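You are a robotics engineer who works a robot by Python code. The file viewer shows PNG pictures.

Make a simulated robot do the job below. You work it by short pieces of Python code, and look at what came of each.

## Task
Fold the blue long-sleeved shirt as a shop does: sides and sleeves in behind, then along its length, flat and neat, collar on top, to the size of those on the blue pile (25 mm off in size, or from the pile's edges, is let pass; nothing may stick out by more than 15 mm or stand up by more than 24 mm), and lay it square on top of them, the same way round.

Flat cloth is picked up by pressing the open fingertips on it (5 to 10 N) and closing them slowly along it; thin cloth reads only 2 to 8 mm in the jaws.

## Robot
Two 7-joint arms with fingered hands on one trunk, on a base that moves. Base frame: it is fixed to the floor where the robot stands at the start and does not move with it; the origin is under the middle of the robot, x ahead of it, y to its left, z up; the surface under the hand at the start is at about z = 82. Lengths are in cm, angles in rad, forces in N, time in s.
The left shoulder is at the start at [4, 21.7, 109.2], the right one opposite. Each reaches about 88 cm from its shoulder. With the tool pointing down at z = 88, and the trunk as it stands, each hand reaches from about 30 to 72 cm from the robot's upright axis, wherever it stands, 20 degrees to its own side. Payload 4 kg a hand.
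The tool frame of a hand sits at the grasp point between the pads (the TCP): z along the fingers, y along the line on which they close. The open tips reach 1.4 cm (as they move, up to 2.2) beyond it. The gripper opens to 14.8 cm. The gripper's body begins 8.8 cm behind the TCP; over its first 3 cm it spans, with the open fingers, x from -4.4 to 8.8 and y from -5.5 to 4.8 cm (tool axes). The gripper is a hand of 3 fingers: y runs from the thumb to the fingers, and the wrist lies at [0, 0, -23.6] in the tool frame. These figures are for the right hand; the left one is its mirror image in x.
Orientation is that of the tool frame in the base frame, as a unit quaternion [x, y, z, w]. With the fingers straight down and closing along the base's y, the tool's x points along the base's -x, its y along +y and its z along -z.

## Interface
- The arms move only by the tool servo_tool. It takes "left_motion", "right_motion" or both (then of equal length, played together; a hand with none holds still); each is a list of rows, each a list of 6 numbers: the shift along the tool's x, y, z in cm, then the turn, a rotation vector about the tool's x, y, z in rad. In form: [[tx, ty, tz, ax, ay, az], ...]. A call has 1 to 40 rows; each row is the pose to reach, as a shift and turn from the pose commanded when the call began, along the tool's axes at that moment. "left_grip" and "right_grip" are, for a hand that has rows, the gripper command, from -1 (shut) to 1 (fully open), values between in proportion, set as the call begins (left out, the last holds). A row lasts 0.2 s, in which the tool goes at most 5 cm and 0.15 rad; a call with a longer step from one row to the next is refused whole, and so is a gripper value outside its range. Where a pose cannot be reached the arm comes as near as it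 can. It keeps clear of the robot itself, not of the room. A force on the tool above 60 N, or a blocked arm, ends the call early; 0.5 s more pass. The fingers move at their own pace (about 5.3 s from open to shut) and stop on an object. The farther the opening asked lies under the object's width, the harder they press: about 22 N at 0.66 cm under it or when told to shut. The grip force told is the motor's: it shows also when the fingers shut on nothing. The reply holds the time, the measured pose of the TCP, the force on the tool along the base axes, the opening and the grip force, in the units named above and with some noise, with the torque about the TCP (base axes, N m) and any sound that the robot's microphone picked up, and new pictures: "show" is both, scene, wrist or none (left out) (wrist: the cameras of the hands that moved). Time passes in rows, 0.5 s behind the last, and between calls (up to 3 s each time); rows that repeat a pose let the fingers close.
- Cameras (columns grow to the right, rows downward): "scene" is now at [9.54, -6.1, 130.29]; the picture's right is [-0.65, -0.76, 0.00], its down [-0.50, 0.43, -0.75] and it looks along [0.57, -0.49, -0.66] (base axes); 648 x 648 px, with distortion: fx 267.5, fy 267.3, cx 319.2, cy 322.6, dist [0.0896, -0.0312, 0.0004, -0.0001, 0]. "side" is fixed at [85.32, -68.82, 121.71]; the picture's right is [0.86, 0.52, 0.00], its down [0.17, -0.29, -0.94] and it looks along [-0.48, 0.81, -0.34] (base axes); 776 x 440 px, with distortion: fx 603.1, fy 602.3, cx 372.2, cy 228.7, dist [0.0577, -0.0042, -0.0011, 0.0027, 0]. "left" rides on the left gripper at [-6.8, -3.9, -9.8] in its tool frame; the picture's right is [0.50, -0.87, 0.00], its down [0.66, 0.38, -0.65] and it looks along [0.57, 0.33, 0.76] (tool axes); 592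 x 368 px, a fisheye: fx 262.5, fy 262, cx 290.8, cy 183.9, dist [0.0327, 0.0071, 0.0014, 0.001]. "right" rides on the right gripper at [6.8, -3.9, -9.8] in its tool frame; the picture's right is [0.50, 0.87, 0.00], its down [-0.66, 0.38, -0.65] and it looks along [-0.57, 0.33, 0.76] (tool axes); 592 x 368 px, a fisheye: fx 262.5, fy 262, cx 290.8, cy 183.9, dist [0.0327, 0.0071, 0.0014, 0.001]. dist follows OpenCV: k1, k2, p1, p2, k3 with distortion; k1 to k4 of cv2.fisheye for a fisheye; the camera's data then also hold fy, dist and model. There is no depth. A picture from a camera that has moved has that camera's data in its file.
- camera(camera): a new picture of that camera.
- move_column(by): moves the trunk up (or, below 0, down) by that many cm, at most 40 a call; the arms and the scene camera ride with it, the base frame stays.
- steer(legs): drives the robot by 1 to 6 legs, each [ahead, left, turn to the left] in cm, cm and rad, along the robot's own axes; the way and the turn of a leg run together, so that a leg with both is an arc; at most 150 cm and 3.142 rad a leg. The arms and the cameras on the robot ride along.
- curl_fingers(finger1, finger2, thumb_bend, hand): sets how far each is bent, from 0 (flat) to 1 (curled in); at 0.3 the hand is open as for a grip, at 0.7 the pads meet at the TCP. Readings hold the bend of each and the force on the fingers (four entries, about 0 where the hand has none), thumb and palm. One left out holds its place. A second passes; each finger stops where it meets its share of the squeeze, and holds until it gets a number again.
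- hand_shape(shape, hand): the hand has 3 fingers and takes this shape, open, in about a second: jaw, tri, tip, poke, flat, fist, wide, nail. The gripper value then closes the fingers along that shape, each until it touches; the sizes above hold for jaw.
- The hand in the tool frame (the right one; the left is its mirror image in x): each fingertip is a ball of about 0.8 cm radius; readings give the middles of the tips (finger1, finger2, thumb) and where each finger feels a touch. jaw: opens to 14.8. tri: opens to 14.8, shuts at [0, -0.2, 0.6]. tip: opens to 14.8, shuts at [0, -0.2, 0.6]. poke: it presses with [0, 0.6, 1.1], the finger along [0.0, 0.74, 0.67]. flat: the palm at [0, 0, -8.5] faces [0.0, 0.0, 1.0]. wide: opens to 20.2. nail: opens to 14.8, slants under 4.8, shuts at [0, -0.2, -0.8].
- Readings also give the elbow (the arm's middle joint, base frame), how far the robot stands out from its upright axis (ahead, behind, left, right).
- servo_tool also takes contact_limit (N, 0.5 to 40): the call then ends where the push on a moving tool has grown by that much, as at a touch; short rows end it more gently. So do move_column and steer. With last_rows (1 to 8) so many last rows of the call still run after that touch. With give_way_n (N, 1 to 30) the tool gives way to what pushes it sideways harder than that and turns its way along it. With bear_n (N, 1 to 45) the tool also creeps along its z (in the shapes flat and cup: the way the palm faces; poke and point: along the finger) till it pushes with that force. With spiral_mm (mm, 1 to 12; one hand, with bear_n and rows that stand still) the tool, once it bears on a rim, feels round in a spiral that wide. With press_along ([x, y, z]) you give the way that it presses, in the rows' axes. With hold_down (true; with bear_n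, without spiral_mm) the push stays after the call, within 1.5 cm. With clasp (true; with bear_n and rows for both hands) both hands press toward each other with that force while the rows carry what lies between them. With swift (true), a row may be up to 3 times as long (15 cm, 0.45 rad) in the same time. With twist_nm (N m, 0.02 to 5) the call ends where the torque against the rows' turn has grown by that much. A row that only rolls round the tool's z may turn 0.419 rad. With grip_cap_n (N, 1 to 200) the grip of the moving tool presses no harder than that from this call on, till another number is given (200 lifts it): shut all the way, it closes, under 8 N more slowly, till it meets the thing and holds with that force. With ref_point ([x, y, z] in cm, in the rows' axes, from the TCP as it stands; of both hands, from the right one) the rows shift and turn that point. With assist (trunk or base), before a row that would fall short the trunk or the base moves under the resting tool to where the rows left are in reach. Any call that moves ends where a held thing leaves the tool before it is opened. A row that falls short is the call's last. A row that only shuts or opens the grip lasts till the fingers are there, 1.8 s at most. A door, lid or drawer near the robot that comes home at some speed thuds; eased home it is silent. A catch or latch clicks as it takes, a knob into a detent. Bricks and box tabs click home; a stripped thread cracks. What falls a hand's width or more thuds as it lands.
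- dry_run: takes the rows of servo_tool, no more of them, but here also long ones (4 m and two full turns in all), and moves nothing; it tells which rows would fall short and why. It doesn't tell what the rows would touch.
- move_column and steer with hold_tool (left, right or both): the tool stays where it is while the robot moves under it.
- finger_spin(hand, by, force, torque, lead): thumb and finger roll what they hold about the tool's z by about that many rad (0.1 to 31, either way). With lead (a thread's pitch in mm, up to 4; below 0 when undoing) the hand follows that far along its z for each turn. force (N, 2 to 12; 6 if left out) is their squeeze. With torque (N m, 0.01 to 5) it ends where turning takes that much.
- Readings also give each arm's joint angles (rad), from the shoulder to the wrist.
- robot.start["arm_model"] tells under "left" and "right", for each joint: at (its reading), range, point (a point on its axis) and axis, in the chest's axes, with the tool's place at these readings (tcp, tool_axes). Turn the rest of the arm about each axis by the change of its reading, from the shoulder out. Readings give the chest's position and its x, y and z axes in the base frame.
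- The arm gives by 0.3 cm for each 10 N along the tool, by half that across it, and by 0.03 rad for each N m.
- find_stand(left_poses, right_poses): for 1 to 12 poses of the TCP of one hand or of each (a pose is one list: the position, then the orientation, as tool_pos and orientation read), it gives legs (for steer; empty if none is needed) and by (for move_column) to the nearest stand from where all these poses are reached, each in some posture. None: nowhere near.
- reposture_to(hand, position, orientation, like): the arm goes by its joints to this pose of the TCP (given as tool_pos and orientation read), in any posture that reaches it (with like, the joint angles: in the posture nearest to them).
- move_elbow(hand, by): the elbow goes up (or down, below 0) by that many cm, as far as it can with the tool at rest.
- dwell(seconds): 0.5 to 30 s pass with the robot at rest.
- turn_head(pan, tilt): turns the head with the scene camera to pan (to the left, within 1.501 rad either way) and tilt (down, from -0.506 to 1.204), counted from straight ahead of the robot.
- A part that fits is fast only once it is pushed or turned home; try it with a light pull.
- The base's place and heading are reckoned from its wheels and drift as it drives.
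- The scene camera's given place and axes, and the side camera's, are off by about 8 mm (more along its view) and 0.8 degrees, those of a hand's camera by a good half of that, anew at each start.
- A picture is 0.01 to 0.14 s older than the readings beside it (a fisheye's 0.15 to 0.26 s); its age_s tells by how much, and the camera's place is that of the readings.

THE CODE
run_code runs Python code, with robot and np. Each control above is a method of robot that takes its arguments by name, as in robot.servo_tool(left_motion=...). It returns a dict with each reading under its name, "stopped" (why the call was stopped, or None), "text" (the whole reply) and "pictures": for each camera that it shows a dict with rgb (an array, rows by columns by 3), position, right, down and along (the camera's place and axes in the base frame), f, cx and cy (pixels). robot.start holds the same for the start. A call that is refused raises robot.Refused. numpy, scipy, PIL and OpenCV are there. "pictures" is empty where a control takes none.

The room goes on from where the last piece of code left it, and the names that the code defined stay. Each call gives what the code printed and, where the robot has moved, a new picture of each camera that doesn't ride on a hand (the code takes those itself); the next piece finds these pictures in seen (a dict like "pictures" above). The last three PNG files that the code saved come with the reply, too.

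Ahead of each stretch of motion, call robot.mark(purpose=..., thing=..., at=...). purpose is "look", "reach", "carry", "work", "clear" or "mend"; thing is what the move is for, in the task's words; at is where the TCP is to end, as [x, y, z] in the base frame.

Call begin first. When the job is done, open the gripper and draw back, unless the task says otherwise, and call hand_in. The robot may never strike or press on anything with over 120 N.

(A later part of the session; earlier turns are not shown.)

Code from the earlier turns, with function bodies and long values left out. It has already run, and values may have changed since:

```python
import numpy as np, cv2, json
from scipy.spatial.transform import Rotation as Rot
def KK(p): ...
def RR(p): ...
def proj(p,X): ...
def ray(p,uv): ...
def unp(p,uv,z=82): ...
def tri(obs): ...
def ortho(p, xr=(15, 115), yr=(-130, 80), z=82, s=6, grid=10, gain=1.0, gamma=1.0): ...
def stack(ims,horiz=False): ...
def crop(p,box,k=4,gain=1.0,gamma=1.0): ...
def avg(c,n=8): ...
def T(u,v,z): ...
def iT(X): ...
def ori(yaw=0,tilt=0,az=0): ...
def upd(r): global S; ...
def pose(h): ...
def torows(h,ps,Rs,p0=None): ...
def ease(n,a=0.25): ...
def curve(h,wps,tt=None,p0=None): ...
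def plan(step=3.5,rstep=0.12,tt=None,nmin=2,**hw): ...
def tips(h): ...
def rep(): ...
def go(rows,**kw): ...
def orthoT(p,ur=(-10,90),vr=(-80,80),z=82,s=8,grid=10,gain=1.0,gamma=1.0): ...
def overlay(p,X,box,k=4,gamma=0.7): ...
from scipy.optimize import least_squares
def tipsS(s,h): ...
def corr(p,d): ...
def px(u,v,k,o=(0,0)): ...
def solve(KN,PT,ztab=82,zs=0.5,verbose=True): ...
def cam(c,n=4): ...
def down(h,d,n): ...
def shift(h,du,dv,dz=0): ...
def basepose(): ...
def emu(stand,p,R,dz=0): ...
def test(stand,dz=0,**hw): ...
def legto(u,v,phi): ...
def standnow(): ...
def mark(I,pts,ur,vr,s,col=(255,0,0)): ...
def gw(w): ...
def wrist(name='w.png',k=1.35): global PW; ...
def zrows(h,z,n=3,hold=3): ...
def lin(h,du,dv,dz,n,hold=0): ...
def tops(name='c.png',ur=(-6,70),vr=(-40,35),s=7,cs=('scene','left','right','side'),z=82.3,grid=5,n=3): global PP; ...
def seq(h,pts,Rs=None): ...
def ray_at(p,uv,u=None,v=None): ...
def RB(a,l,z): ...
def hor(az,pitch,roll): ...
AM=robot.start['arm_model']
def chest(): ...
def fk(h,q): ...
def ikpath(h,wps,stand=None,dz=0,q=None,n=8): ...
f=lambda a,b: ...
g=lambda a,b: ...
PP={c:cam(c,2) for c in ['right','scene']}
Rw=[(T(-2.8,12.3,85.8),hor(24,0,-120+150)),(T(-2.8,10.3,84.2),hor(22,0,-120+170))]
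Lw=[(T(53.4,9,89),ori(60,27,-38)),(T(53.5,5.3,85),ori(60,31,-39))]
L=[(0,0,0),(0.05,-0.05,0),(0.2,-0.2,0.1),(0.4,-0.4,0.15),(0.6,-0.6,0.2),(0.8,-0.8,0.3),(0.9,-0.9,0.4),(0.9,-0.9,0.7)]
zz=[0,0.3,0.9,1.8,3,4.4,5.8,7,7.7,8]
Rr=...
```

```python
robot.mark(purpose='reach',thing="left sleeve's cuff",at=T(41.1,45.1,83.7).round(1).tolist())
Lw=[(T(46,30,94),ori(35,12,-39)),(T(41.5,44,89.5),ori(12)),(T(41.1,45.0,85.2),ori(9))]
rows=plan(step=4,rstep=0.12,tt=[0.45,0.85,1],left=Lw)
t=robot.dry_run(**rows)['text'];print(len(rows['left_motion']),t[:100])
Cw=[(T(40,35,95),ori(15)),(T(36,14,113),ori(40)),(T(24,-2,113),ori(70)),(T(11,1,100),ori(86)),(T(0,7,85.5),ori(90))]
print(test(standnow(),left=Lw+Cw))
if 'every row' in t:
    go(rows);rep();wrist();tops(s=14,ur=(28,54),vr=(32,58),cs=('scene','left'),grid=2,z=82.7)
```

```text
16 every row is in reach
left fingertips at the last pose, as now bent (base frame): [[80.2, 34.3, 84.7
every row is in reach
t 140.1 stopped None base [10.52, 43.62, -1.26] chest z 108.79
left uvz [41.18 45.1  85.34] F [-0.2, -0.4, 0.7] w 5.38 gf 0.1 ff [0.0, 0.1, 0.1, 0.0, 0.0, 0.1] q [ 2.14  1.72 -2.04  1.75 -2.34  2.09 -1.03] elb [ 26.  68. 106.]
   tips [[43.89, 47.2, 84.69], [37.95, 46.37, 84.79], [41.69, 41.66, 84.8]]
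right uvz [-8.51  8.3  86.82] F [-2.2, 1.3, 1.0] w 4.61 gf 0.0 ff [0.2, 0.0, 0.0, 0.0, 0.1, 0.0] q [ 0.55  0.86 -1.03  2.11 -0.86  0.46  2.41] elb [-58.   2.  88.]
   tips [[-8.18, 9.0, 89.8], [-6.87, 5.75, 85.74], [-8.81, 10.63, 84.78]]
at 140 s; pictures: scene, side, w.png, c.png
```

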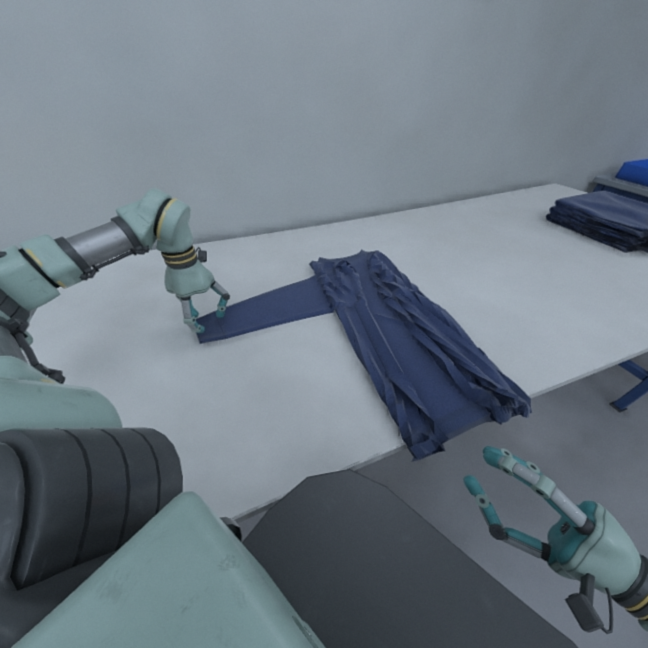

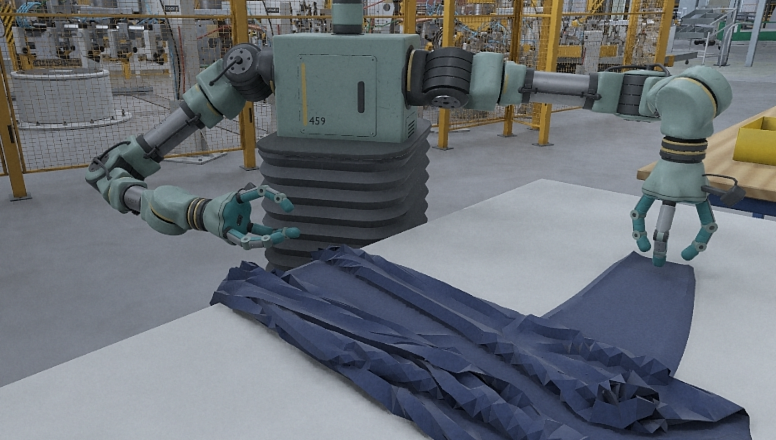

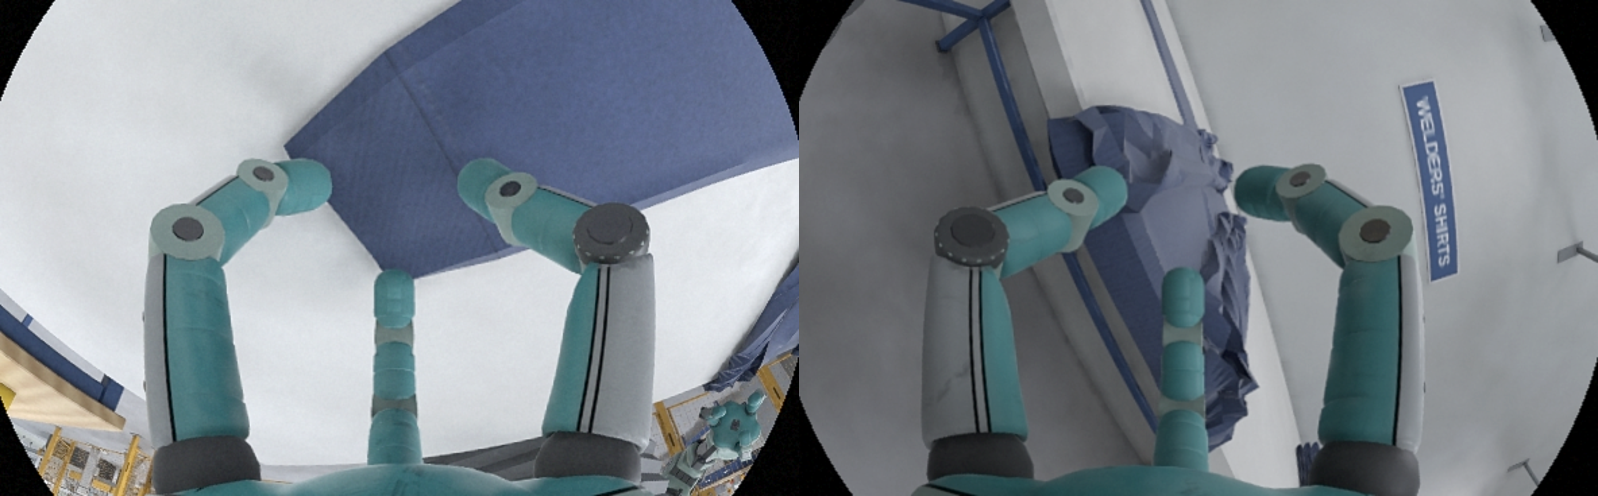

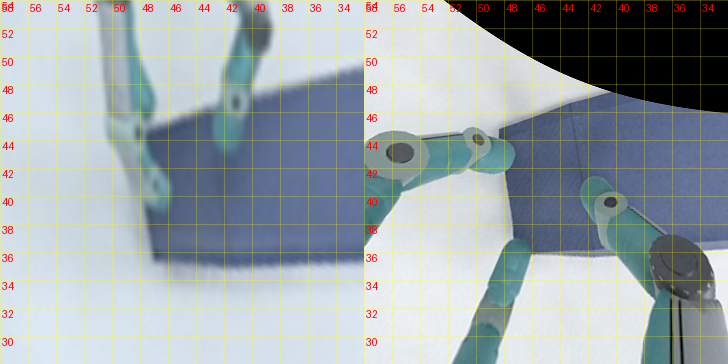

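```python
go({'left_motion':lin('left',0,-0.4,0,3,6)},bear_n=7)
robot.mark(purpose='work',thing="left cuff: pinch it up",at=T(41.4,43.2,83.6).round(1).tolist())
go({'left_motion':lin('left',0.2,-1.5,0,9,3)},bear_n=7,left_grip=-1,grip_cap_n=18);rep();wrist()
FS=(-49,2.3,0)
for roll in [0,120,-120]:
    Rw=[(T(-9,-8,92),hor(30,10,roll)),(T(-2,-6.5,83),hor(30,0,roll)),(T(-11,-6.5,115),hor(30,30,roll)),(T(10,-7.5,105),hor(25,50,roll)),(T(25,-9,87),hor(20,62,roll))]
    print('R',roll,test(FS,right=Rw)[:300])
    for o in ikpath('right',Rw,FS):print('   ',o)
```

```text
t 144.9 stopped None base [10.52, 43.62, -1.26] chest z 108.79
left uvz [41.44 43.11 83.67] F [-0.8, 0.2, 8.5] w 0.1 gf 18.1 ff [0.0, 0.0, 0.1, 0.0, 0.0, 0.0] q [ 2.13  1.67 -2.11  1.73 -2.26  1.94 -0.92] elb [ 27.  67. 107.]
   tips [[42.05, 43.73, 83.05], [40.23, 43.56, 83.11], [41.57, 42.35, 83.1]]
right uvz [-8.56  8.29 86.82] F [-2.3, 1.4, 0.7] w 4.61 gf 0.1 ff [0.2, 0.0, 0.0, 0.0, 0.0, 0.0] q [ 0.55  0.86 -1.03  2.11 -0.87  0.45  2.41] elb [-58.   2.  88.]
   tips [[-8.23, 8.99, 89.8], [-6.92, 5.74, 85.74], [-8.86, 10.61, 84.78]]
R 0 right hand would fall short: row 1, 2, 3, 4 (row 1: joint 4 at its end (1 is at the shoulder); short by 5.1 cm and 0.593 rad; another posture of the arm reaches the last pose; with assist the robot looks for a place from which the rows are in reach)
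    ([1.32, 0.88, -2.12, 2.75, -0.07, -1.7, 2.17], 0.0)
    ([1.16, 0.76, -2.16, 2.24, -0.55, -1.5, 2.44], 0.0)
    ([2.43, 0.84, -1.6, 2.61, 1.71, -1.34, 1.88], 0.0)
    ([2.03, 0.64, -1.76, 1.86, 1.78, -1.26, 1.24], 0.0)
    ([1.63, 0.3, -1.76, 0.97, 1.86, -1.17, 0.69], 0.0)
R 120 right hand would fall short: row 1, 2, 3, 4, 5 (row 1: joint 4 at its end (1 is at the shoulder); short by 3.6 cm and 0.541 rad; another posture of the arm reaches the last pose; with assist the robot looks for a place from which the rows are in reach)
    ([0.28, 0.78, -0.78, 2.75, 0.26, -1.32, 3.3], 0.0)
    ([0.09, 0.65, -0.73, 2.24, -0.39, -0.56, 3.27], 0.0)
    ([1.76, 0.63, -0.75, 2.61, 2.2, -2.23, 4.27], 0.0)
    ([1.32, 0.39, -0.67, 1.86, 1.89, -2.39, 3.59], 0.0)
    ([1.19, 0.11, -0.54, 0.97, 1.17, -1.86, 2.74], 0.0)
R -120 right hand would fall short: row 1, 2, 3, 4 (row 1: joint 4 at its end (1 is at the shoulder); short by 5.4 cm and 1.501 rad; another posture of the arm reaches the last pose; with assist the robot looks for a place from which the rows are in reach)
    ([1.21, 0.91, -1.97, 2.75, -4.18, 1.64, 2.13], 0.0)
    ([1.03, 0.81, -1.98, 2.24, -4.51, 1.36, 2.59], 0.0)
    ([2.25, 0.83, -1.38, 2.61, -2.23, 1.53, 2.07], 0.0)
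    ([1.96, 0.64, -1.66, 1.86, -2.13, 1.35, 1.55], 0.0)
    ([1.62, 0.3, -1.73, 0.97, -1.95, 1.19, 1.09], 0.0)
at 145 s; pictures: scene, side, w.png
```

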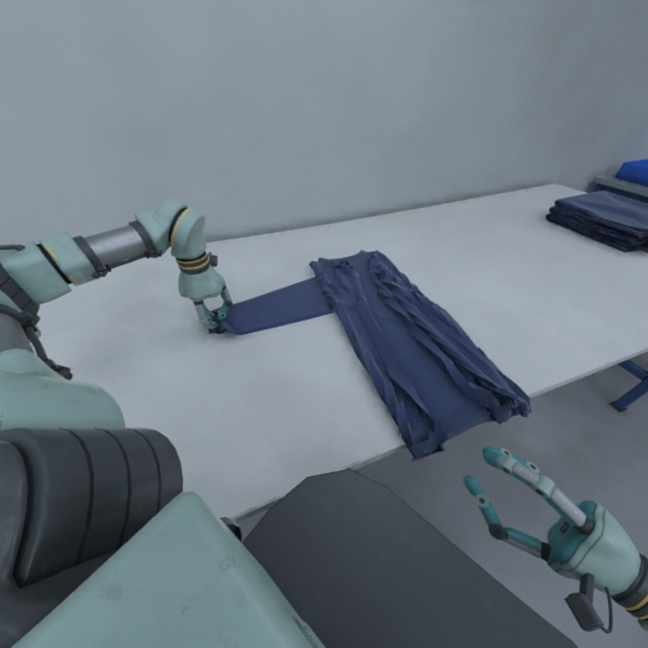

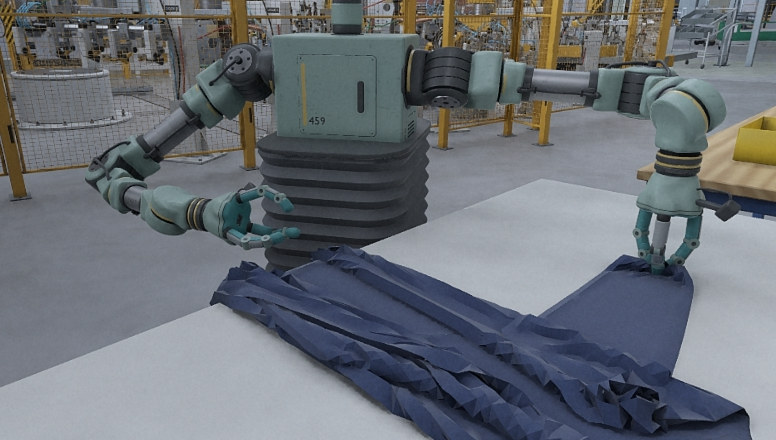

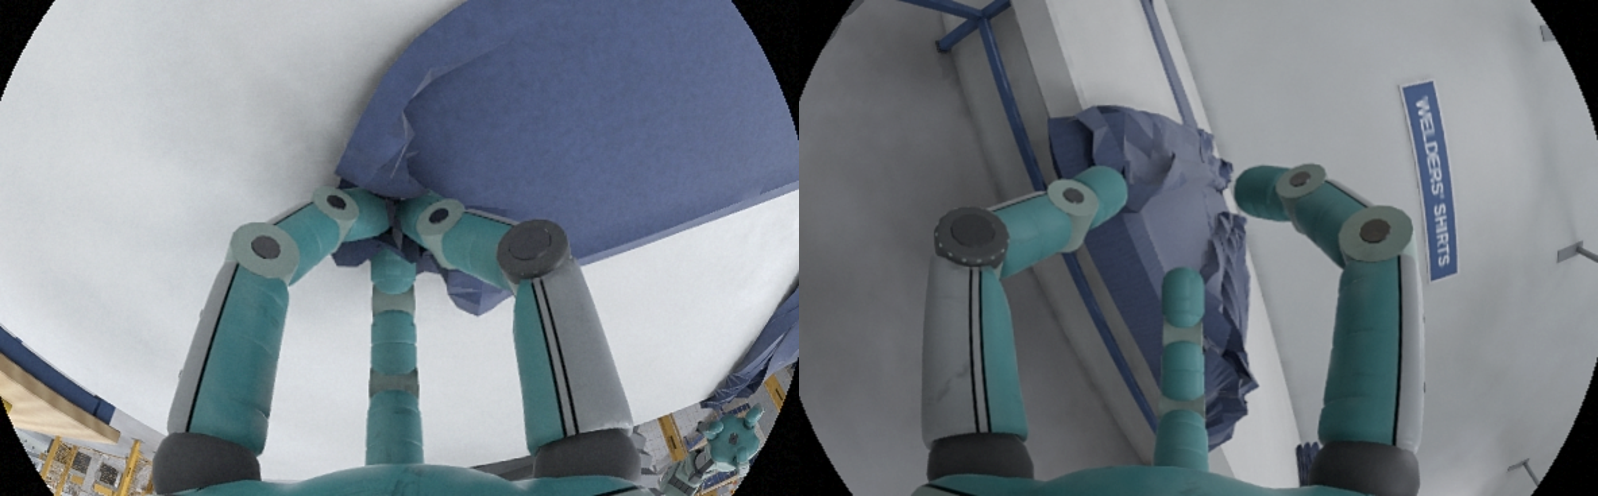

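```python
FS=(-63,2.3,0)
for roll in [0,120,-120]:
  for az in [8]:
    Rw=[(T(-12,-5,92),hor(45,40,(roll+50)/2 if roll!=-120 else -35)),(T(-9,-6.5,88),hor(az,25,roll)),(T(-6,-6.5,83),hor(az,0,roll)),(T(-2,-6.5,83),hor(az,0,roll)),(T(-10,-6.5,115),hor(az,35,roll))]
    print('R',roll,az,test(FS,right=Rw)[:300])
    o=ikpath('right',Rw,FS,n=16)
    for x in o:print('   ',x)
    for x in ikpath('right',[(T(0,-7,110),hor(az,50,roll)),(T(25,-9,87),hor(az,80,roll))],(-38,2.3,0),q=o[-1][0],n=16):print('      ',x)
Cw=[(T(40,35,95),ori(15)),(T(36,14,113),ori(40)),(T(24,-2,113),ori(70)),(T(11,1,100),ori(86)),(T(0,8,85.5),ori(90))]
o=ikpath('left',Cw);print(o[-1]);qL=o[-1][0]
for roll in [0,120,-120]:
    Lw=[(T(-9,11,90),hor(-8,45,roll)),(T(-6,11,83),hor(-8,0,roll)),(T(-2,11,83),hor(-8,0,roll)),(T(-10,11,115),hor(-8,35,roll))]
    print('L',roll)
    for x in ikpath('left',Lw,FS,q=qL,n=16):print('   ',x)
```

```text
R 0 8 every row is in reach
    ([2.31, 0.4, -2.72, 2.25, -0.11, -0.51, 3.0], 0.0)
    ([2.05, 0.04, -2.71, 2.32, 0.71, -1.68, 3.26], 0.0)
    ([1.6, 0.1, -2.7, 2.0, 0.68, -2.38, 3.52], 0.0)
    ([1.65, 0.03, -2.78, 1.88, 0.62, -2.16, 3.51], 0.0)
    ([3.01, -0.1, -2.86, 2.14, 0.8, -0.15, 2.56], 0.0)
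       ([3.33, -0.22, -2.85, 2.45, 0.77, 0.2, 2.54], 0.0)
       ([2.12, -0.35, -3.39, 1.27, 0.34, 0.9, 2.57], 0.0)
R 120 8 right hand would fall short: row 5 (row 5: the arm would meet the robot's body; short by 13.0 cm and 0.262 rad; another posture of the arm reaches the last pose; with assist the robot looks for a place from which the rows are in reach)
    ([2.12, 0.65, -2.39, 2.25, 0.58, -0.56, 3.22], 0.0)
    ([1.47, 0.56, -1.89, 2.32, 0.73, -1.9, 4.51], 0.0)
    ([1.22, 0.49, -2.08, 2.0, 0.02, -1.94, 4.73], 0.0)
    ([1.29, 0.46, -2.11, 1.88, 0.02, -1.8, 4.75], 0.0)
    ([2.18, 0.58, -1.61, 2.14, 1.73, -1.7, 4.1], 0.0)
       ([2.41, 0.57, -1.63, 2.45, 2.15, -1.68, 4.37], 0.0)
       ([1.65, 0.36, -1.69, 1.27, 2.05, -1.66, 3.37], 0.0)
R -120 8 every row is in reach
    ([1.67, 0.83, -1.77, 2.25, -2.52, 0.92, 3.24], 0.0)
    ([1.84, 0.35, -2.37, 2.32, -3.52, 1.8, 2.78], 0.0)
    ([1.56, 0.17, -2.63, 2.0, -4.29, 2.34, 2.72], 0.0)
    ([1.57, 0.19, -2.6, 1.88, -4.14, 2.09, 2.87], 0.0)
    ([2.51, 0.51, -2.03, 2.14, -2.21, 1.26, 2.3], 0.0)
       ([2.62, 0.54, -1.87, 2.45, -1.88, 1.39, 2.4], 0.0)
       ([1.88, 0.28, -2.15, 1.27, -1.59, 1.29, 1.41], 0.0)
([1.42, 0.4, -1.38, 1.96, -2.41, 2.17, 1.83], 0.0)
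L 0
    ([1.07, 0.47, -1.03, 2.22, -3.43, 2.3, 3.42], 0.0)
    ([0.48, 0.5, -1.08, 2.01, -4.26, 1.22, 4.15], 0.0)
    ([0.56, 0.47, -1.07, 1.88, -4.2, 1.14, 4.22], 0.0)
    ([1.64, 0.41, -0.9, 2.14, -3.29, 2.66, 3.22], 0.0)
L 120
    ([1.46, 0.57, -1.52, 2.22, -3.04, 1.89, 1.93], 0.0)
    ([1.04, 0.56, -1.83, 2.01, -4.37, 1.76, 2.33], 0.0)
    ([1.1, 0.53, -1.83, 1.88, -4.27, 1.64, 2.45], 0.0)
    ([1.92, 0.55, -1.28, 2.14, -2.72, 2.07, 1.73], 0.0)
L -120
    ([1.89, 0.49, -2.06, 2.22, -2.8, 1.46, 0.38], 0.0)
    ([1.49, 0.27, -2.5, 2.01, -4.33, 2.25, 0.52], 0.0)
    ([1.51, 0.27, -2.48, 1.88, -4.18, 2.04, 0.68], 0.0)
    ([2.39, 0.55, -1.88, 2.14, -2.29, 1.43, 0.11], 0.0)
at 145 s; pictures: scene, side
```

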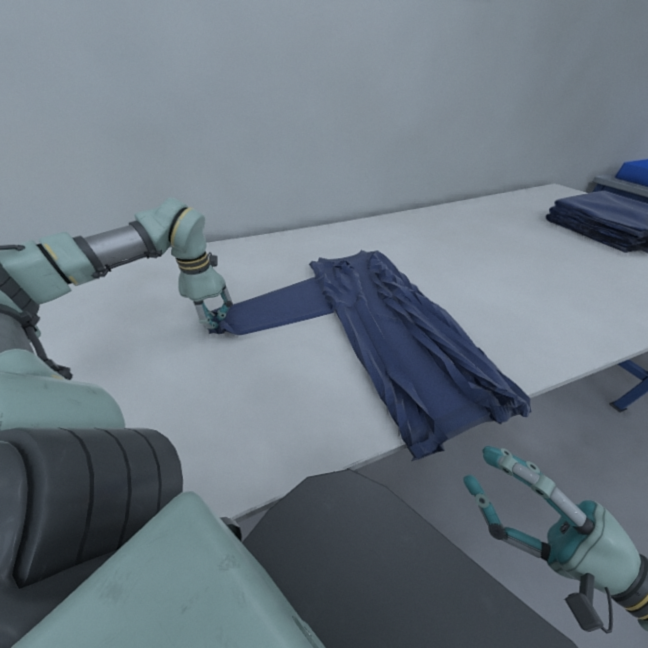

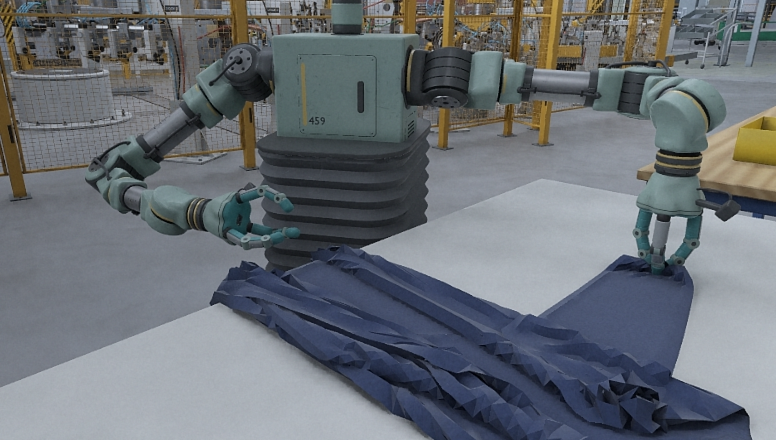

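```python
def ikopt(h,p,R,q0,stand=None,dz=0,w0=0.3):
    c,A=chest();Rc=Rot.from_matrix(A)
    if stand is not None: p,R=emu(stand,p,R,dz)
    p=Rc.inv().apply(p-c);R=Rc.inv()*R;rg=np.array(AM[h]['range']);mid=rg.mean(1);hw=(rg[:,1]-rg[:,0])/2
    def res(q):
        x,Q,pts,axs=fk(h,q)
        return np.r_[(x-p)*3,(R*Q.inv()).as_rotvec()*90,((q-mid)/hw)**4*1.5,w0*(q-q0),max(0,0.7-q[5])*4]
    o=least_squares(res,np.clip(q0,rg[:,0]+.01,rg[:,1]-.01),bounds=(rg[:,0],rg[:,1]))
    x,Q,pts,axs=fk(h,o.x);return o.x,np.linalg.norm(o.fun[:6])/3,pts[3]
def chain(h,seqs,q0):
    q=np.array(q0,float)
    for p,R,st,dz in seqs:
        q,e,el=ikopt(h,p,R,q,st,dz);print('    ',q.round(2),round(e,2),el.round(0))
    return q
FS=(-58,2.3,0);F2=(-40,2.3,0)
for roll in [0,-120]:
    print('R',roll)
    chain('right',[(T(-2,-6.5,83),hor(40,0,roll),FS,0),(T(-6,-6.5,100),hor(38,25,roll),FS,0),(T(-10,-6.5,115),hor(35,45,roll),FS,0),(T(8,-7,112),hor(30,60,roll),F2,0),(T(25,-9,87),hor(25,85,roll),F2,0)],[0.4,0.5,-1,2,-1.6,0.8,-0.3 if roll else 1.7])
for roll in [0,120,-120]:
    print('L',roll)
    chain('left',[(T(-2,11,83),hor(-40,0,roll),FS,0),(T(-6,11,100),hor(-38,25,roll),FS,0),(T(-10,11,115),hor(-35,45,roll),FS,0),(T(8,10,112),hor(-30,60,roll),F2,0),(T(25,8,87),hor(-25,85,roll),F2,0)],[0.4,0.5,-1,2,-1.6,0.8,{0:1.7,120:-0.3,-120:-2.2}[roll]])
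```

```text
R 0
     [ 0.39  0.68 -0.78  1.91 -0.04 -0.18  0.87] 0.13 [ 17. -43. -27.]
     [ 2.22  0.75 -2.39  2.36  0.31 -0.73  2.11] 0.24 [ 27. -45.  16.]
     [ 2.9   0.44 -2.57  2.11  2.35 -0.43  0.56] 0.12 [ 14. -36.  32.]
     [ 2.84  0.32 -2.57  1.96  2.68 -0.72  0.5 ] 0.17 [ 16. -31.  33.]
     [ 1.96  0.08 -2.57  1.01  2.84 -1.2   0.38] 0.32 [ 38. -23.  12.]
R -120
     [ 0.14  0.25 -0.18  1.91 -2.18  0.69  0.13] 0.01 [ 12. -30. -35.]
     [ 1.1   0.82 -0.92  2.36 -2.74  1.35  1.44] 0.03 [ 28. -47. -10.]
     [ 2.04  0.75 -1.33  2.1  -2.03  1.57  1.45] 0.0 [ 29. -44.  14.]
     [ 2.14  0.65 -1.52  1.96 -1.89  1.68  1.39] 0.0 [ 29. -41.  17.]
     [ 1.68  0.25 -1.77  0.98 -1.92  1.68  0.81] 0.0 [ 39. -28.   4.]
L 0
     [ 0.38  0.68 -0.78  1.91 -0.03 -0.19  0.86] 0.13 [ 17.  43. -27.]
     [ 2.23  0.74 -2.39  2.36  0.32 -0.74  2.12] 0.25 [27. 45. 16.]
     [ 2.9   0.44 -2.57  2.11  2.35 -0.43  0.57] 0.12 [14. 36. 32.]
     [ 2.84  0.27 -2.57  1.95  2.72 -0.69  0.49] 0.17 [16. 30. 33.]
     [ 1.93 -0.03 -2.54  0.92  2.86 -1.24  0.46] 0.39 [39. 19. 11.]
L 120
     [ 0.14  0.25 -0.18  1.92 -2.2   0.69  0.13] 0.01 [ 12.  30. -35.]
     [ 1.11  0.82 -0.93  2.37 -2.75  1.36  1.44] 0.03 [ 28.  47. -10.]
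     [ 2.04  0.74 -1.34  2.1  -2.03  1.57  1.45] 0.0 [29. 44. 14.]
     [ 2.15  0.6  -1.52  1.95 -1.89  1.67  1.43] 0.0 [30. 40. 18.]
     [ 1.67  0.12 -1.77  0.88 -1.92  1.69  0.84] 0.0 [40. 23.  3.]
L -120
     [ 0.14  0.26 -0.18  1.92 -2.2   0.68 -1.95] 0.01 [ 12.  30. -35.]
     [ 1.11  0.82 -0.94  2.37 -2.75  1.35 -0.64] 0.03 [ 28.  47. -10.]
     [ 2.05  0.74 -1.35  2.1  -2.02  1.57 -0.64] 0.0 [29. 44. 14.]
     [ 2.15  0.6  -1.53  1.95 -1.89  1.67 -0.67] 0.0 [30. 40. 18.]
     [ 1.67  0.12 -1.77  0.88 -1.92  1.69 -1.25] 0.0 [40. 23.  3.]
at 145 s; pictures: none, as the robot has not moved
```

```python
robot.mark(purpose='work',thing="left sleeve: fold it in along the side",at=T(0,8.5,86).round(1).tolist())
Cw=[(T(40.5,35,95),ori(15)),(T(36,15,112),ori(40)),(T(24,-1,112),ori(70)),(T(11,2,100),ori(86)),(T(3,8,89),ori(90))]
e=emu((-58,2.3,0),T(-9,-9,92),hor(45,12,-120));print(iT(e[0]))
Rw=[(T(-10,5,88),hor(18,2,20)),(T(-11,1,90),hor(10,5,-20)),(T(-11.5,-3,91),hor(0,8,-60)),(T(-12,-6,92),hor(-10,11,-95)),e]
rows=plan(step=3.6,rstep=0.135,tt=[0.16,0.42,0.63,0.83,1],left=Cw,right=Rw)
t=robot.dry_run(**rows)['text'];print(len(rows['left_motion']),t[:400])
if 'every row' in t:
    go(rows,right_grip=gw(8));rep();wrist();tops(s=8,vr=(-20,30),cs=('scene','left','side'),ur=(-8,70))
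    crop(PP['side'],(190,220,776,440),3,gamma=0.6,gain=1.3).save('a.png')
```

```text
[-11.87917674  -6.02222892  92.        ]
40 every row is in reach
left fingertips at the last pose, as now bent (base frame): [[31.8, 5.1, 88.1], [31.4, 3.4, 88.1], [32.9, 4.1, 88.1]]
right fingertips at the last pose, as now bent (base frame): [[14.7, -6.5, 89.0], [16.7, -4.5, 93.5], [14.4, -9.3, 93.4]]
t 154.3 stopped None base [10.52, 43.62, -1.26] chest z 109.04
left uvz [ 2.99  8.02 88.7 ] F [-0.4, -1.2, 0.5] w 0.06 gf 18.0 ff [0.0, 0.1, 0.1, 0.0, 0.0, 0.0] q [ 1.44  0.46 -1.28  1.96 -2.44  2.31  1.69] elb [ 23.  26. 106.]
   tips [[2.57, 8.86, 88.09], [2.24, 7.16, 88.08], [3.76, 8.03, 88.13]]
right uvz [-11.84  -6.01  91.99] F [-1.9, 0.8, 0.6] w 7.94 gf 0.2 ff [0.0, 0.0, 0.1, 0.1, 0.0, 0.0] q [ 0.45  0.9  -0.63  2.37 -2.72  0.74  1.3 ] elb [-61.   3.  88.]
   tips [[-12.31, -5.89, 87.22], [-9.72, -2.29, 94.15], [-11.91, -10.27, 94.24]]
at 154 s; pictures: scene, side, w.png, c.png, a.png
```

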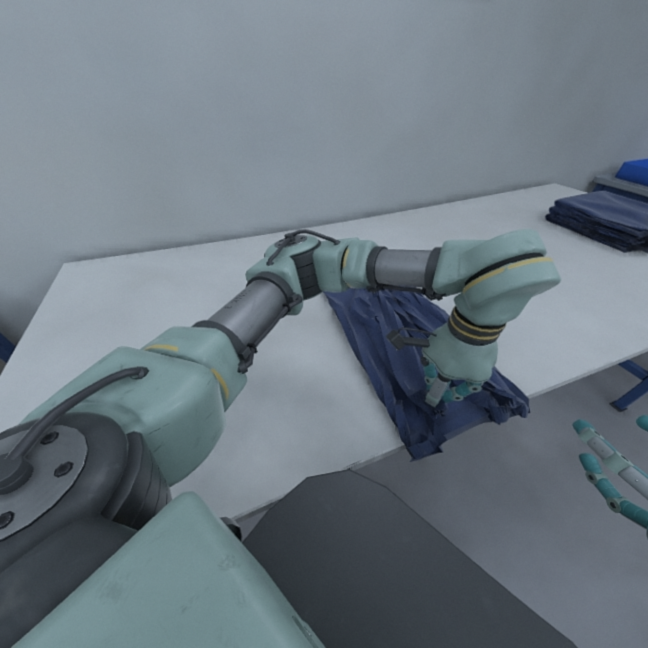

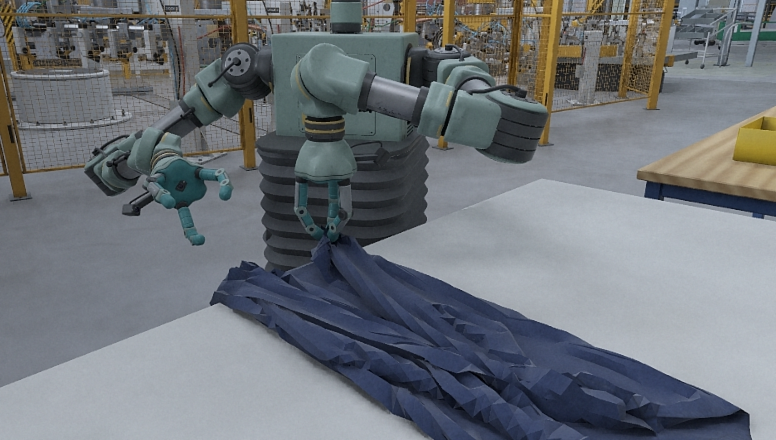

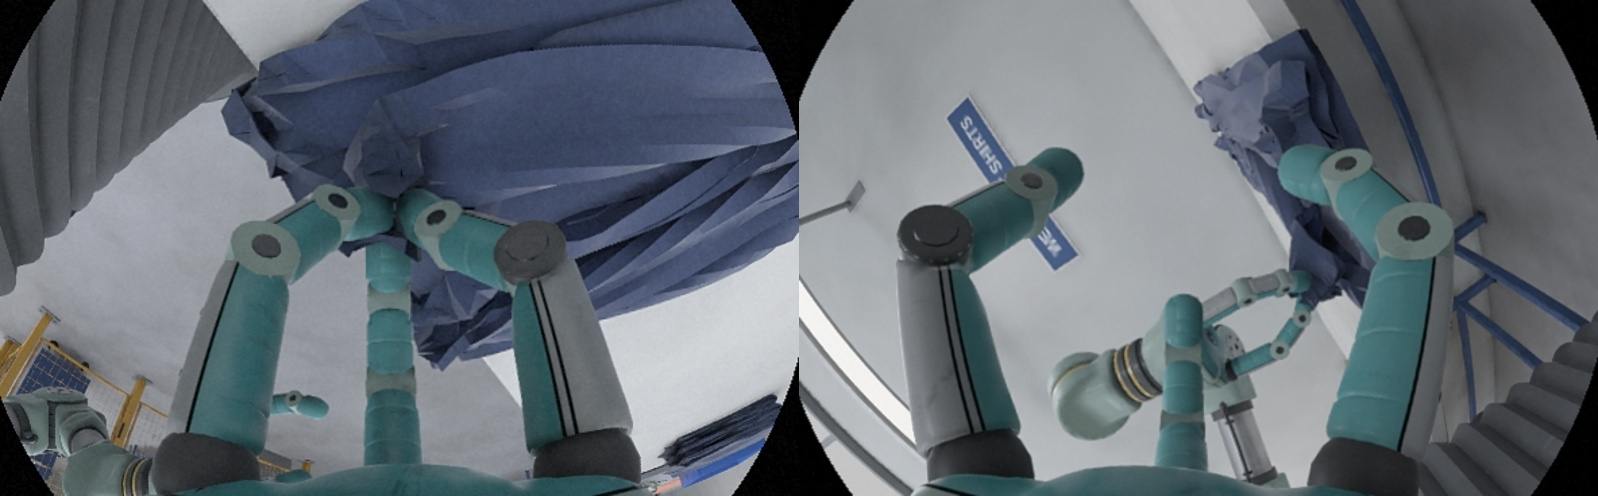

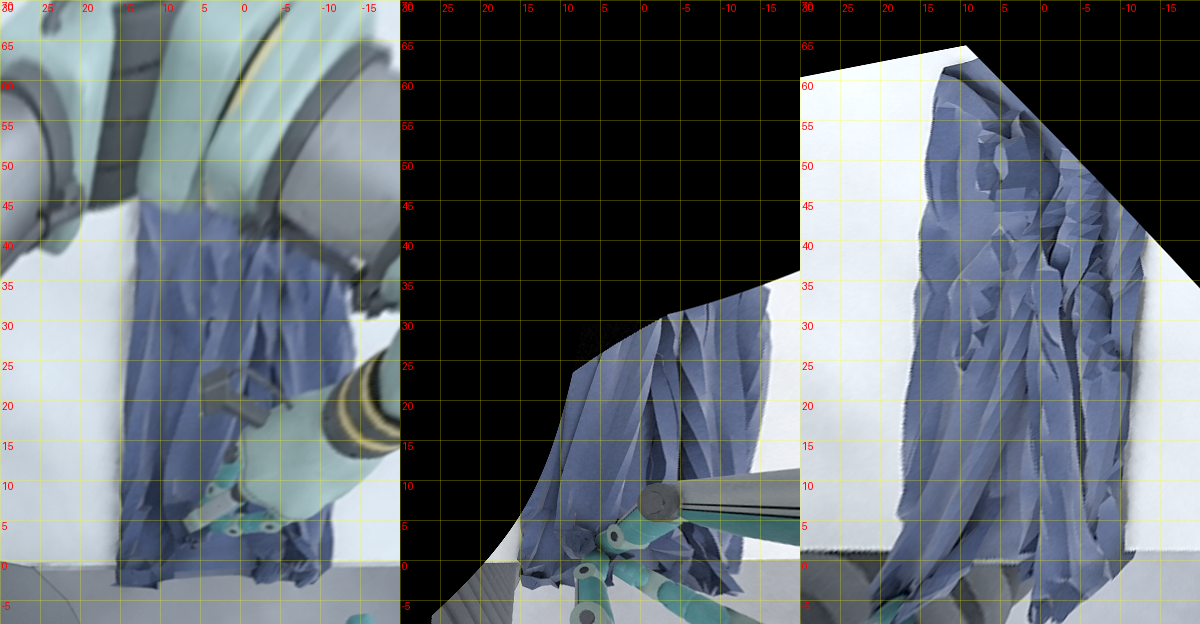

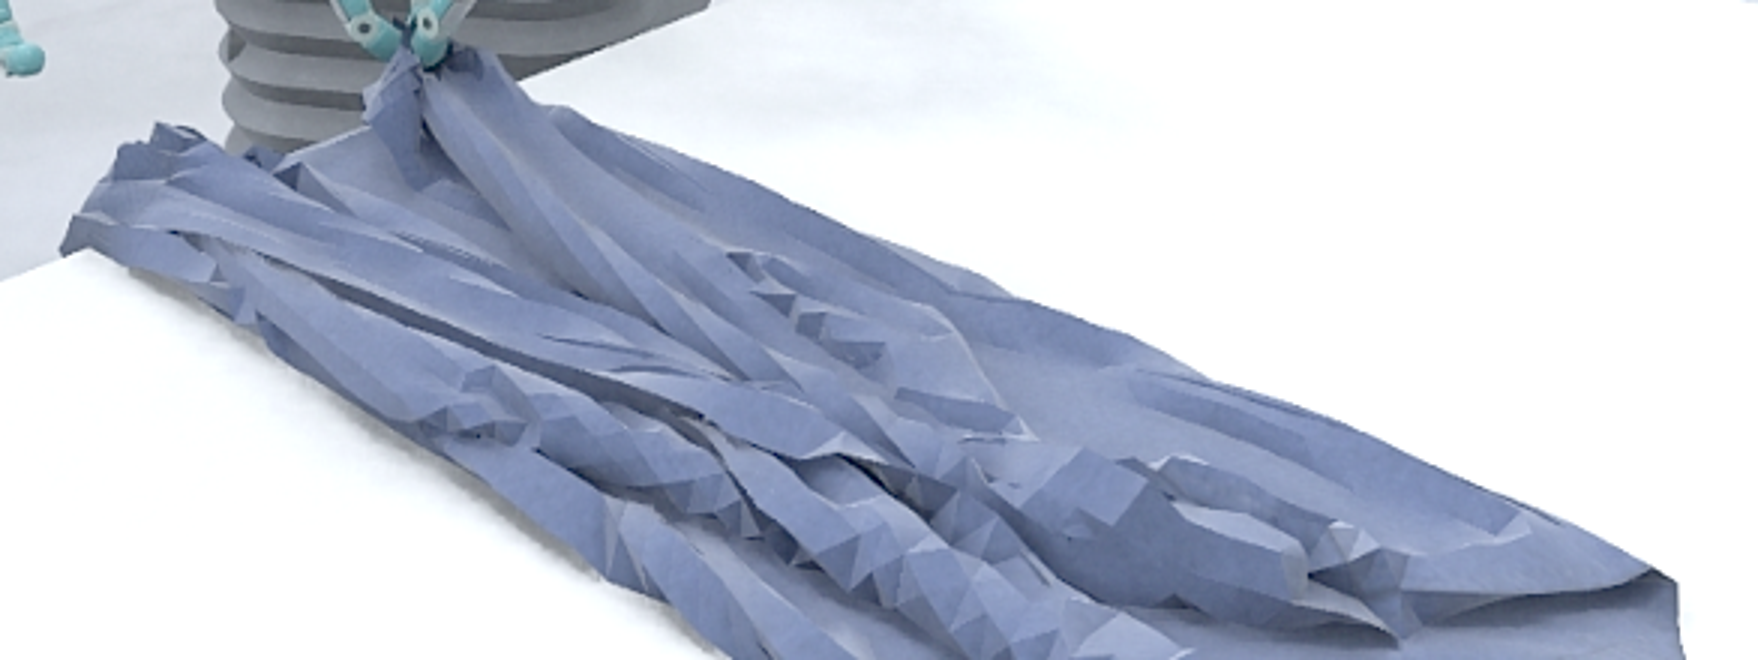

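```python
go(plan(step=1.2,left=[(T(-0.5,8.5,87.3),ori(90)),(T(-2.2,8.6,85.2),ori(90))]));rep()
robot.mark(purpose='clear',thing="left cuff",at=T(-4,8.6,93).round(1).tolist())
zz=[0,0,0,0,0.1,0.3,0.8,1.8,3.3,5,6.4,7.3,7.7]
go({'left_motion':seq('left',[(-0.25*z-min(i,5)*0.12,0,z) for i,z in enumerate(zz)])},left_grip=gw(8))
rep();wrist();tops(s=8,vr=(-20,30),cs=('scene','left','side'),ur=(-8,70))
crop(PP['side'],(190,220,776,440),3,gamma=0.6,gain=1.3).save('a.png')
```

```text
t 156.1 stopped None base [10.52, 43.62, -1.26] chest z 108.97
left uvz [-2.19  8.6  85.25] F [0.4, -0.9, 0.7] w 0.06 gf 18.0 ff [0.1, 0.1, 0.0, 0.0, 0.0, 0.0] q [ 1.39  0.36 -1.34  2.02 -2.47  2.24  1.88] elb [ 21.  24. 103.]
   tips [[-2.61, 9.43, 84.64], [-2.94, 7.73, 84.64], [-1.42, 8.61, 84.68]]
right uvz [-11.85  -6.03  92.  ] F [-2.0, 0.7, 0.5] w 7.94 gf 0.0 ff [0.0, 0.0, 0.0, 0.0, 0.0, 0.0] q [ 0.46  0.9  -0.63  2.37 -2.72  0.74  1.3 ] elb [-61.   3.  88.]
   tips [[-12.32, -5.92, 87.23], [-9.74, -2.31, 94.15], [-11.93, -10.29, 94.26]]
t 159.8 stopped None base [10.52, 43.62, -1.26] chest z 108.97
left uvz [-4.7   8.6  92.97] F [-0.2, -1.0, -0.6] w 8.05 gf 0.0 ff [0.0, 0.0, 0.0, 0.0, 0.1, 0.0] q [ 1.54  0.29 -1.26  2.   -2.36  2.35  1.9 ] elb [ 19.  21. 109.]
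   tips [[-7.1, 12.83, 92.37], [-7.08, 4.39, 92.45], [0.13, 8.57, 92.34]]
right uvz [-11.87  -6.03  91.99] F [-1.8, 1.0, 0.4] w 7.94 gf 0.1 ff [0.0, 0.0, 0.1, 0.0, 0.0, 0.0] q [ 0.46  0.9  -0.63  2.37 -2.72  0.74  1.3 ] elb [-61.   3.  88.]
   tips [[-12.34, -5.93, 87.22], [-9.76, -2.31, 94.14], [-11.95, -10.3, 94.25]]
at 160 s; pictures: scene, side, w.png, c.png, a.png
```

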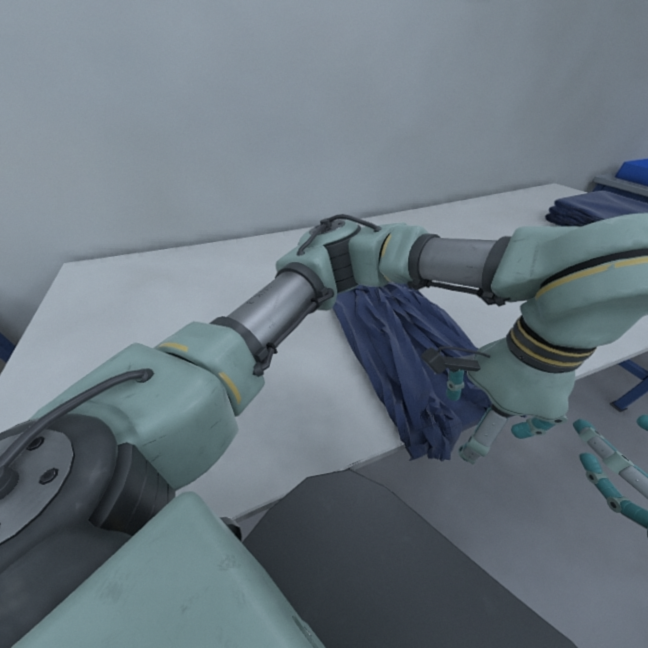

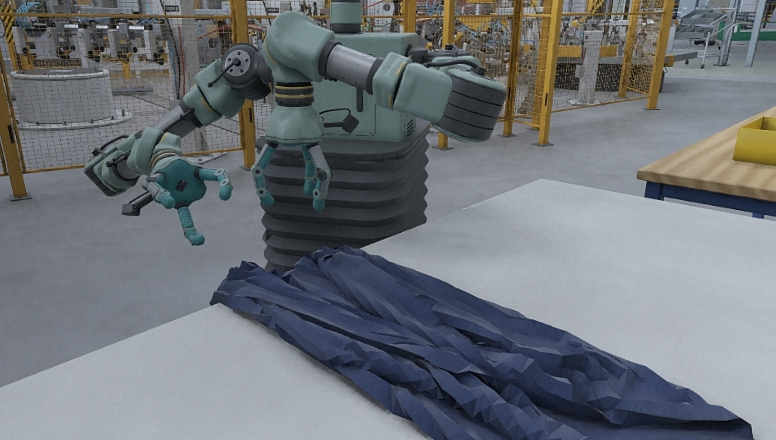

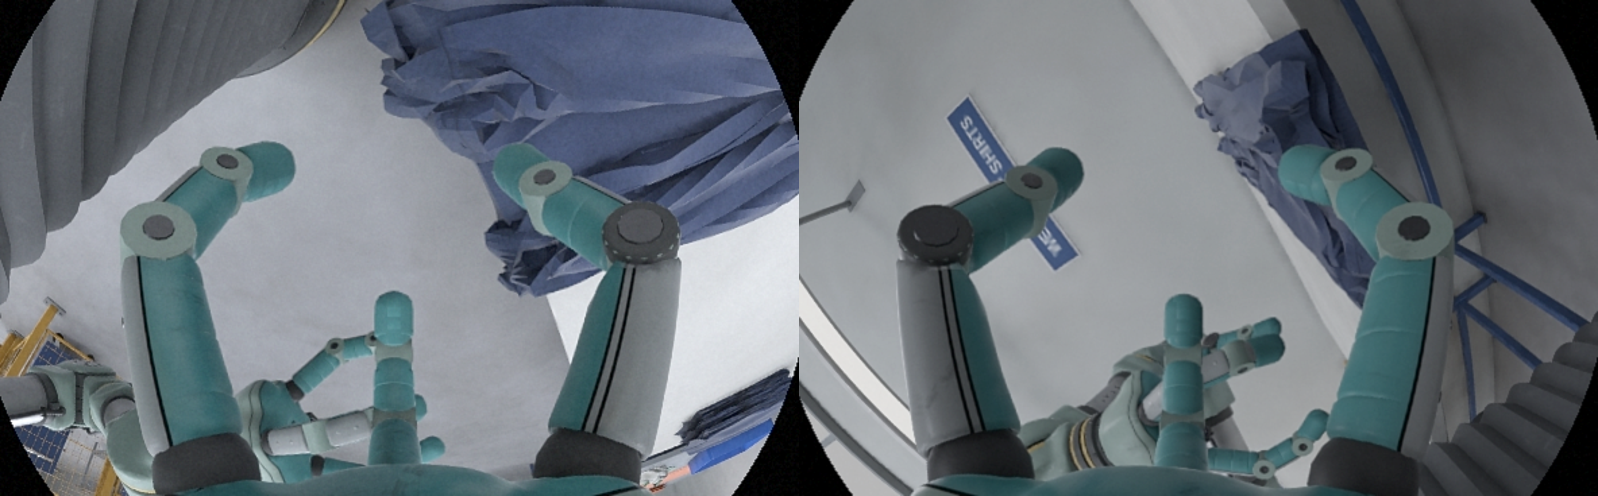

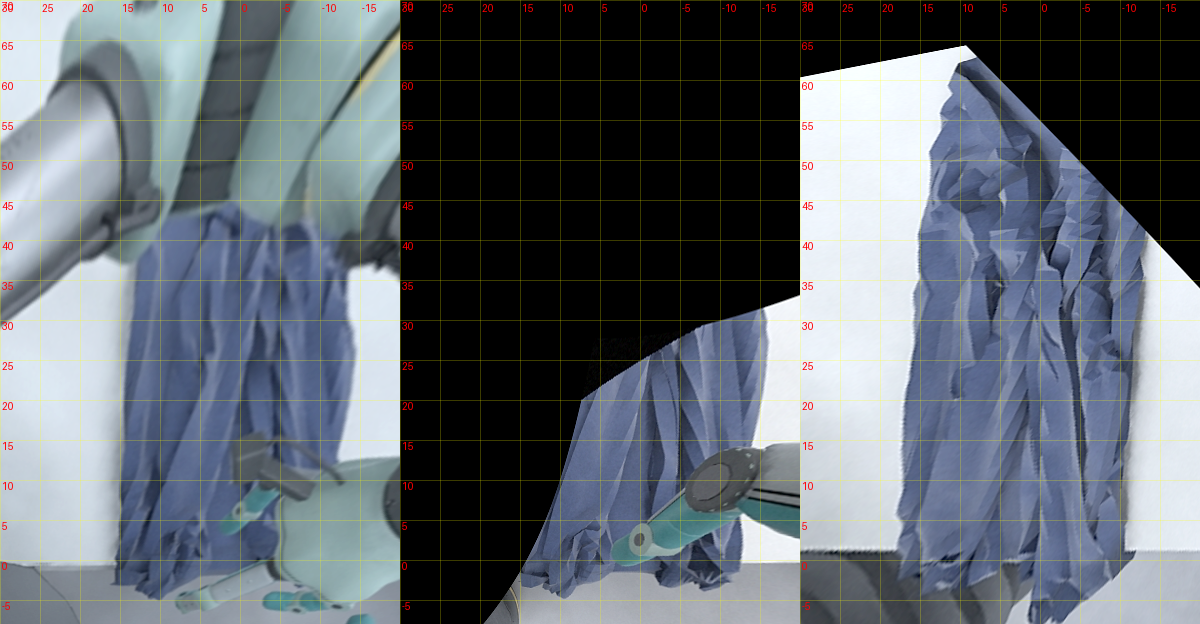

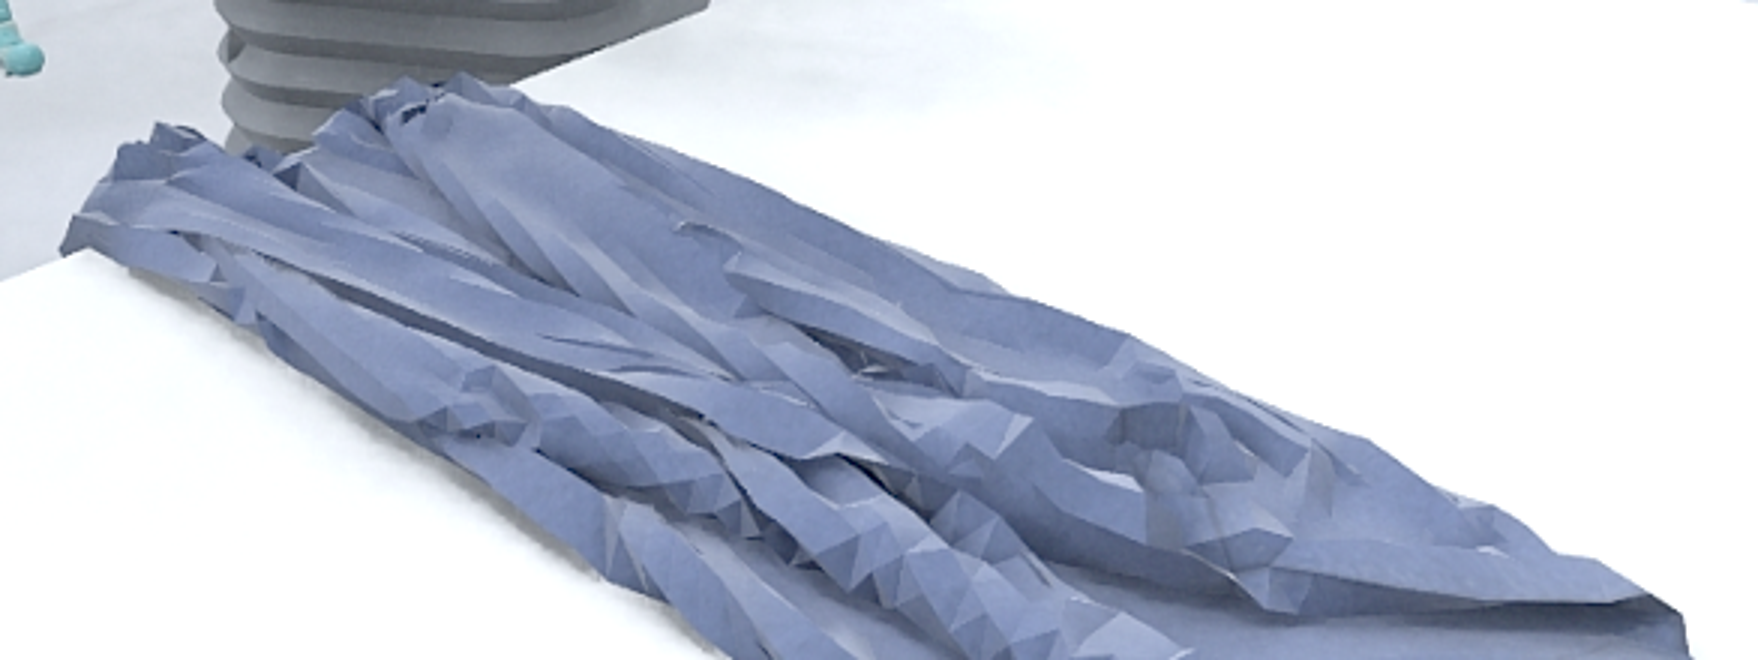

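```python
robot.mark(purpose='reach',thing="shirt's hem with both cuffs",at=T(-2,-6.5,83).round(1).tolist())
FS=(-59,2.3,0)
r=upd(robot.steer(legs=[legto(*FS)]));print(standnow())
r=upd(robot.turn_head(pan=0.0,tilt=0.62))
Lw=[(T(-12,13,92),hor(-50,45,120)),(T(-7,14.5,83),hor(-42,0,120))]
Rw=[(T(-8.5,-9.5,88),hor(44,7,-120)),(T(-7,-10,83),hor(42,0,-120))]
rows=plan(step=3,rstep=0.13,tt=[0.58,1],left=Lw,right=Rw)
t=robot.dry_run(**rows)['text'];print(len(rows['left_motion']),t[:600]);rep()
tops(s=9,vr=(-25,25),cs=('scene','side'),ur=(-8,70))
```

```text
[-59.47   2.37   0.13]
19 every row is in reach
left fingertips at the last pose, as now bent (base frame): [[24.1, 12.1, 78.1], [20.7, 9.8, 85.4], [27.4, 14.6, 85.4]]
right fingertips at the last pose, as now bent (base frame): [[19.2, -11.0, 78.3], [17.2, -7.4, 85.4], [21.4, -14.6, 85.4]]
t 164.5 stopped None base [-30.15, 11.38, -0.202] chest z 108.97
left uvz [-20.02   4.5   92.93] F [0.0, -0.3, -0.2] w 8.05 gf 0.1 ff [0.0, 0.0, 0.0, 0.0, 0.0, 0.0] q [ 1.54  0.29 -1.26  2.   -2.36  2.35  1.9 ] elb [-19.  31. 109.]
   tips [[-24.89, 4.48, 92.33], [-17.52, 0.37, 92.41], [-17.64, 8.71, 92.3]]
right uvz [-10.72  -8.94  91.99] F [-2.3, -0.7, 0.5] w 7.94 gf 0.0 ff [0.0, 0.0, 0.0, 0.0, 0.0, 0.1] q [ 0.46  0.9  -0.63  2.37 -2.72  0.74  1.3 ] elb [-42. -47.  88.]
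   tips [[-11.04, -9.29, 87.21], [-12.93, -5.28, 94.15], [-7.04, -11.09, 94.25]]
at 165 s; pictures: scene, side, c.png
```

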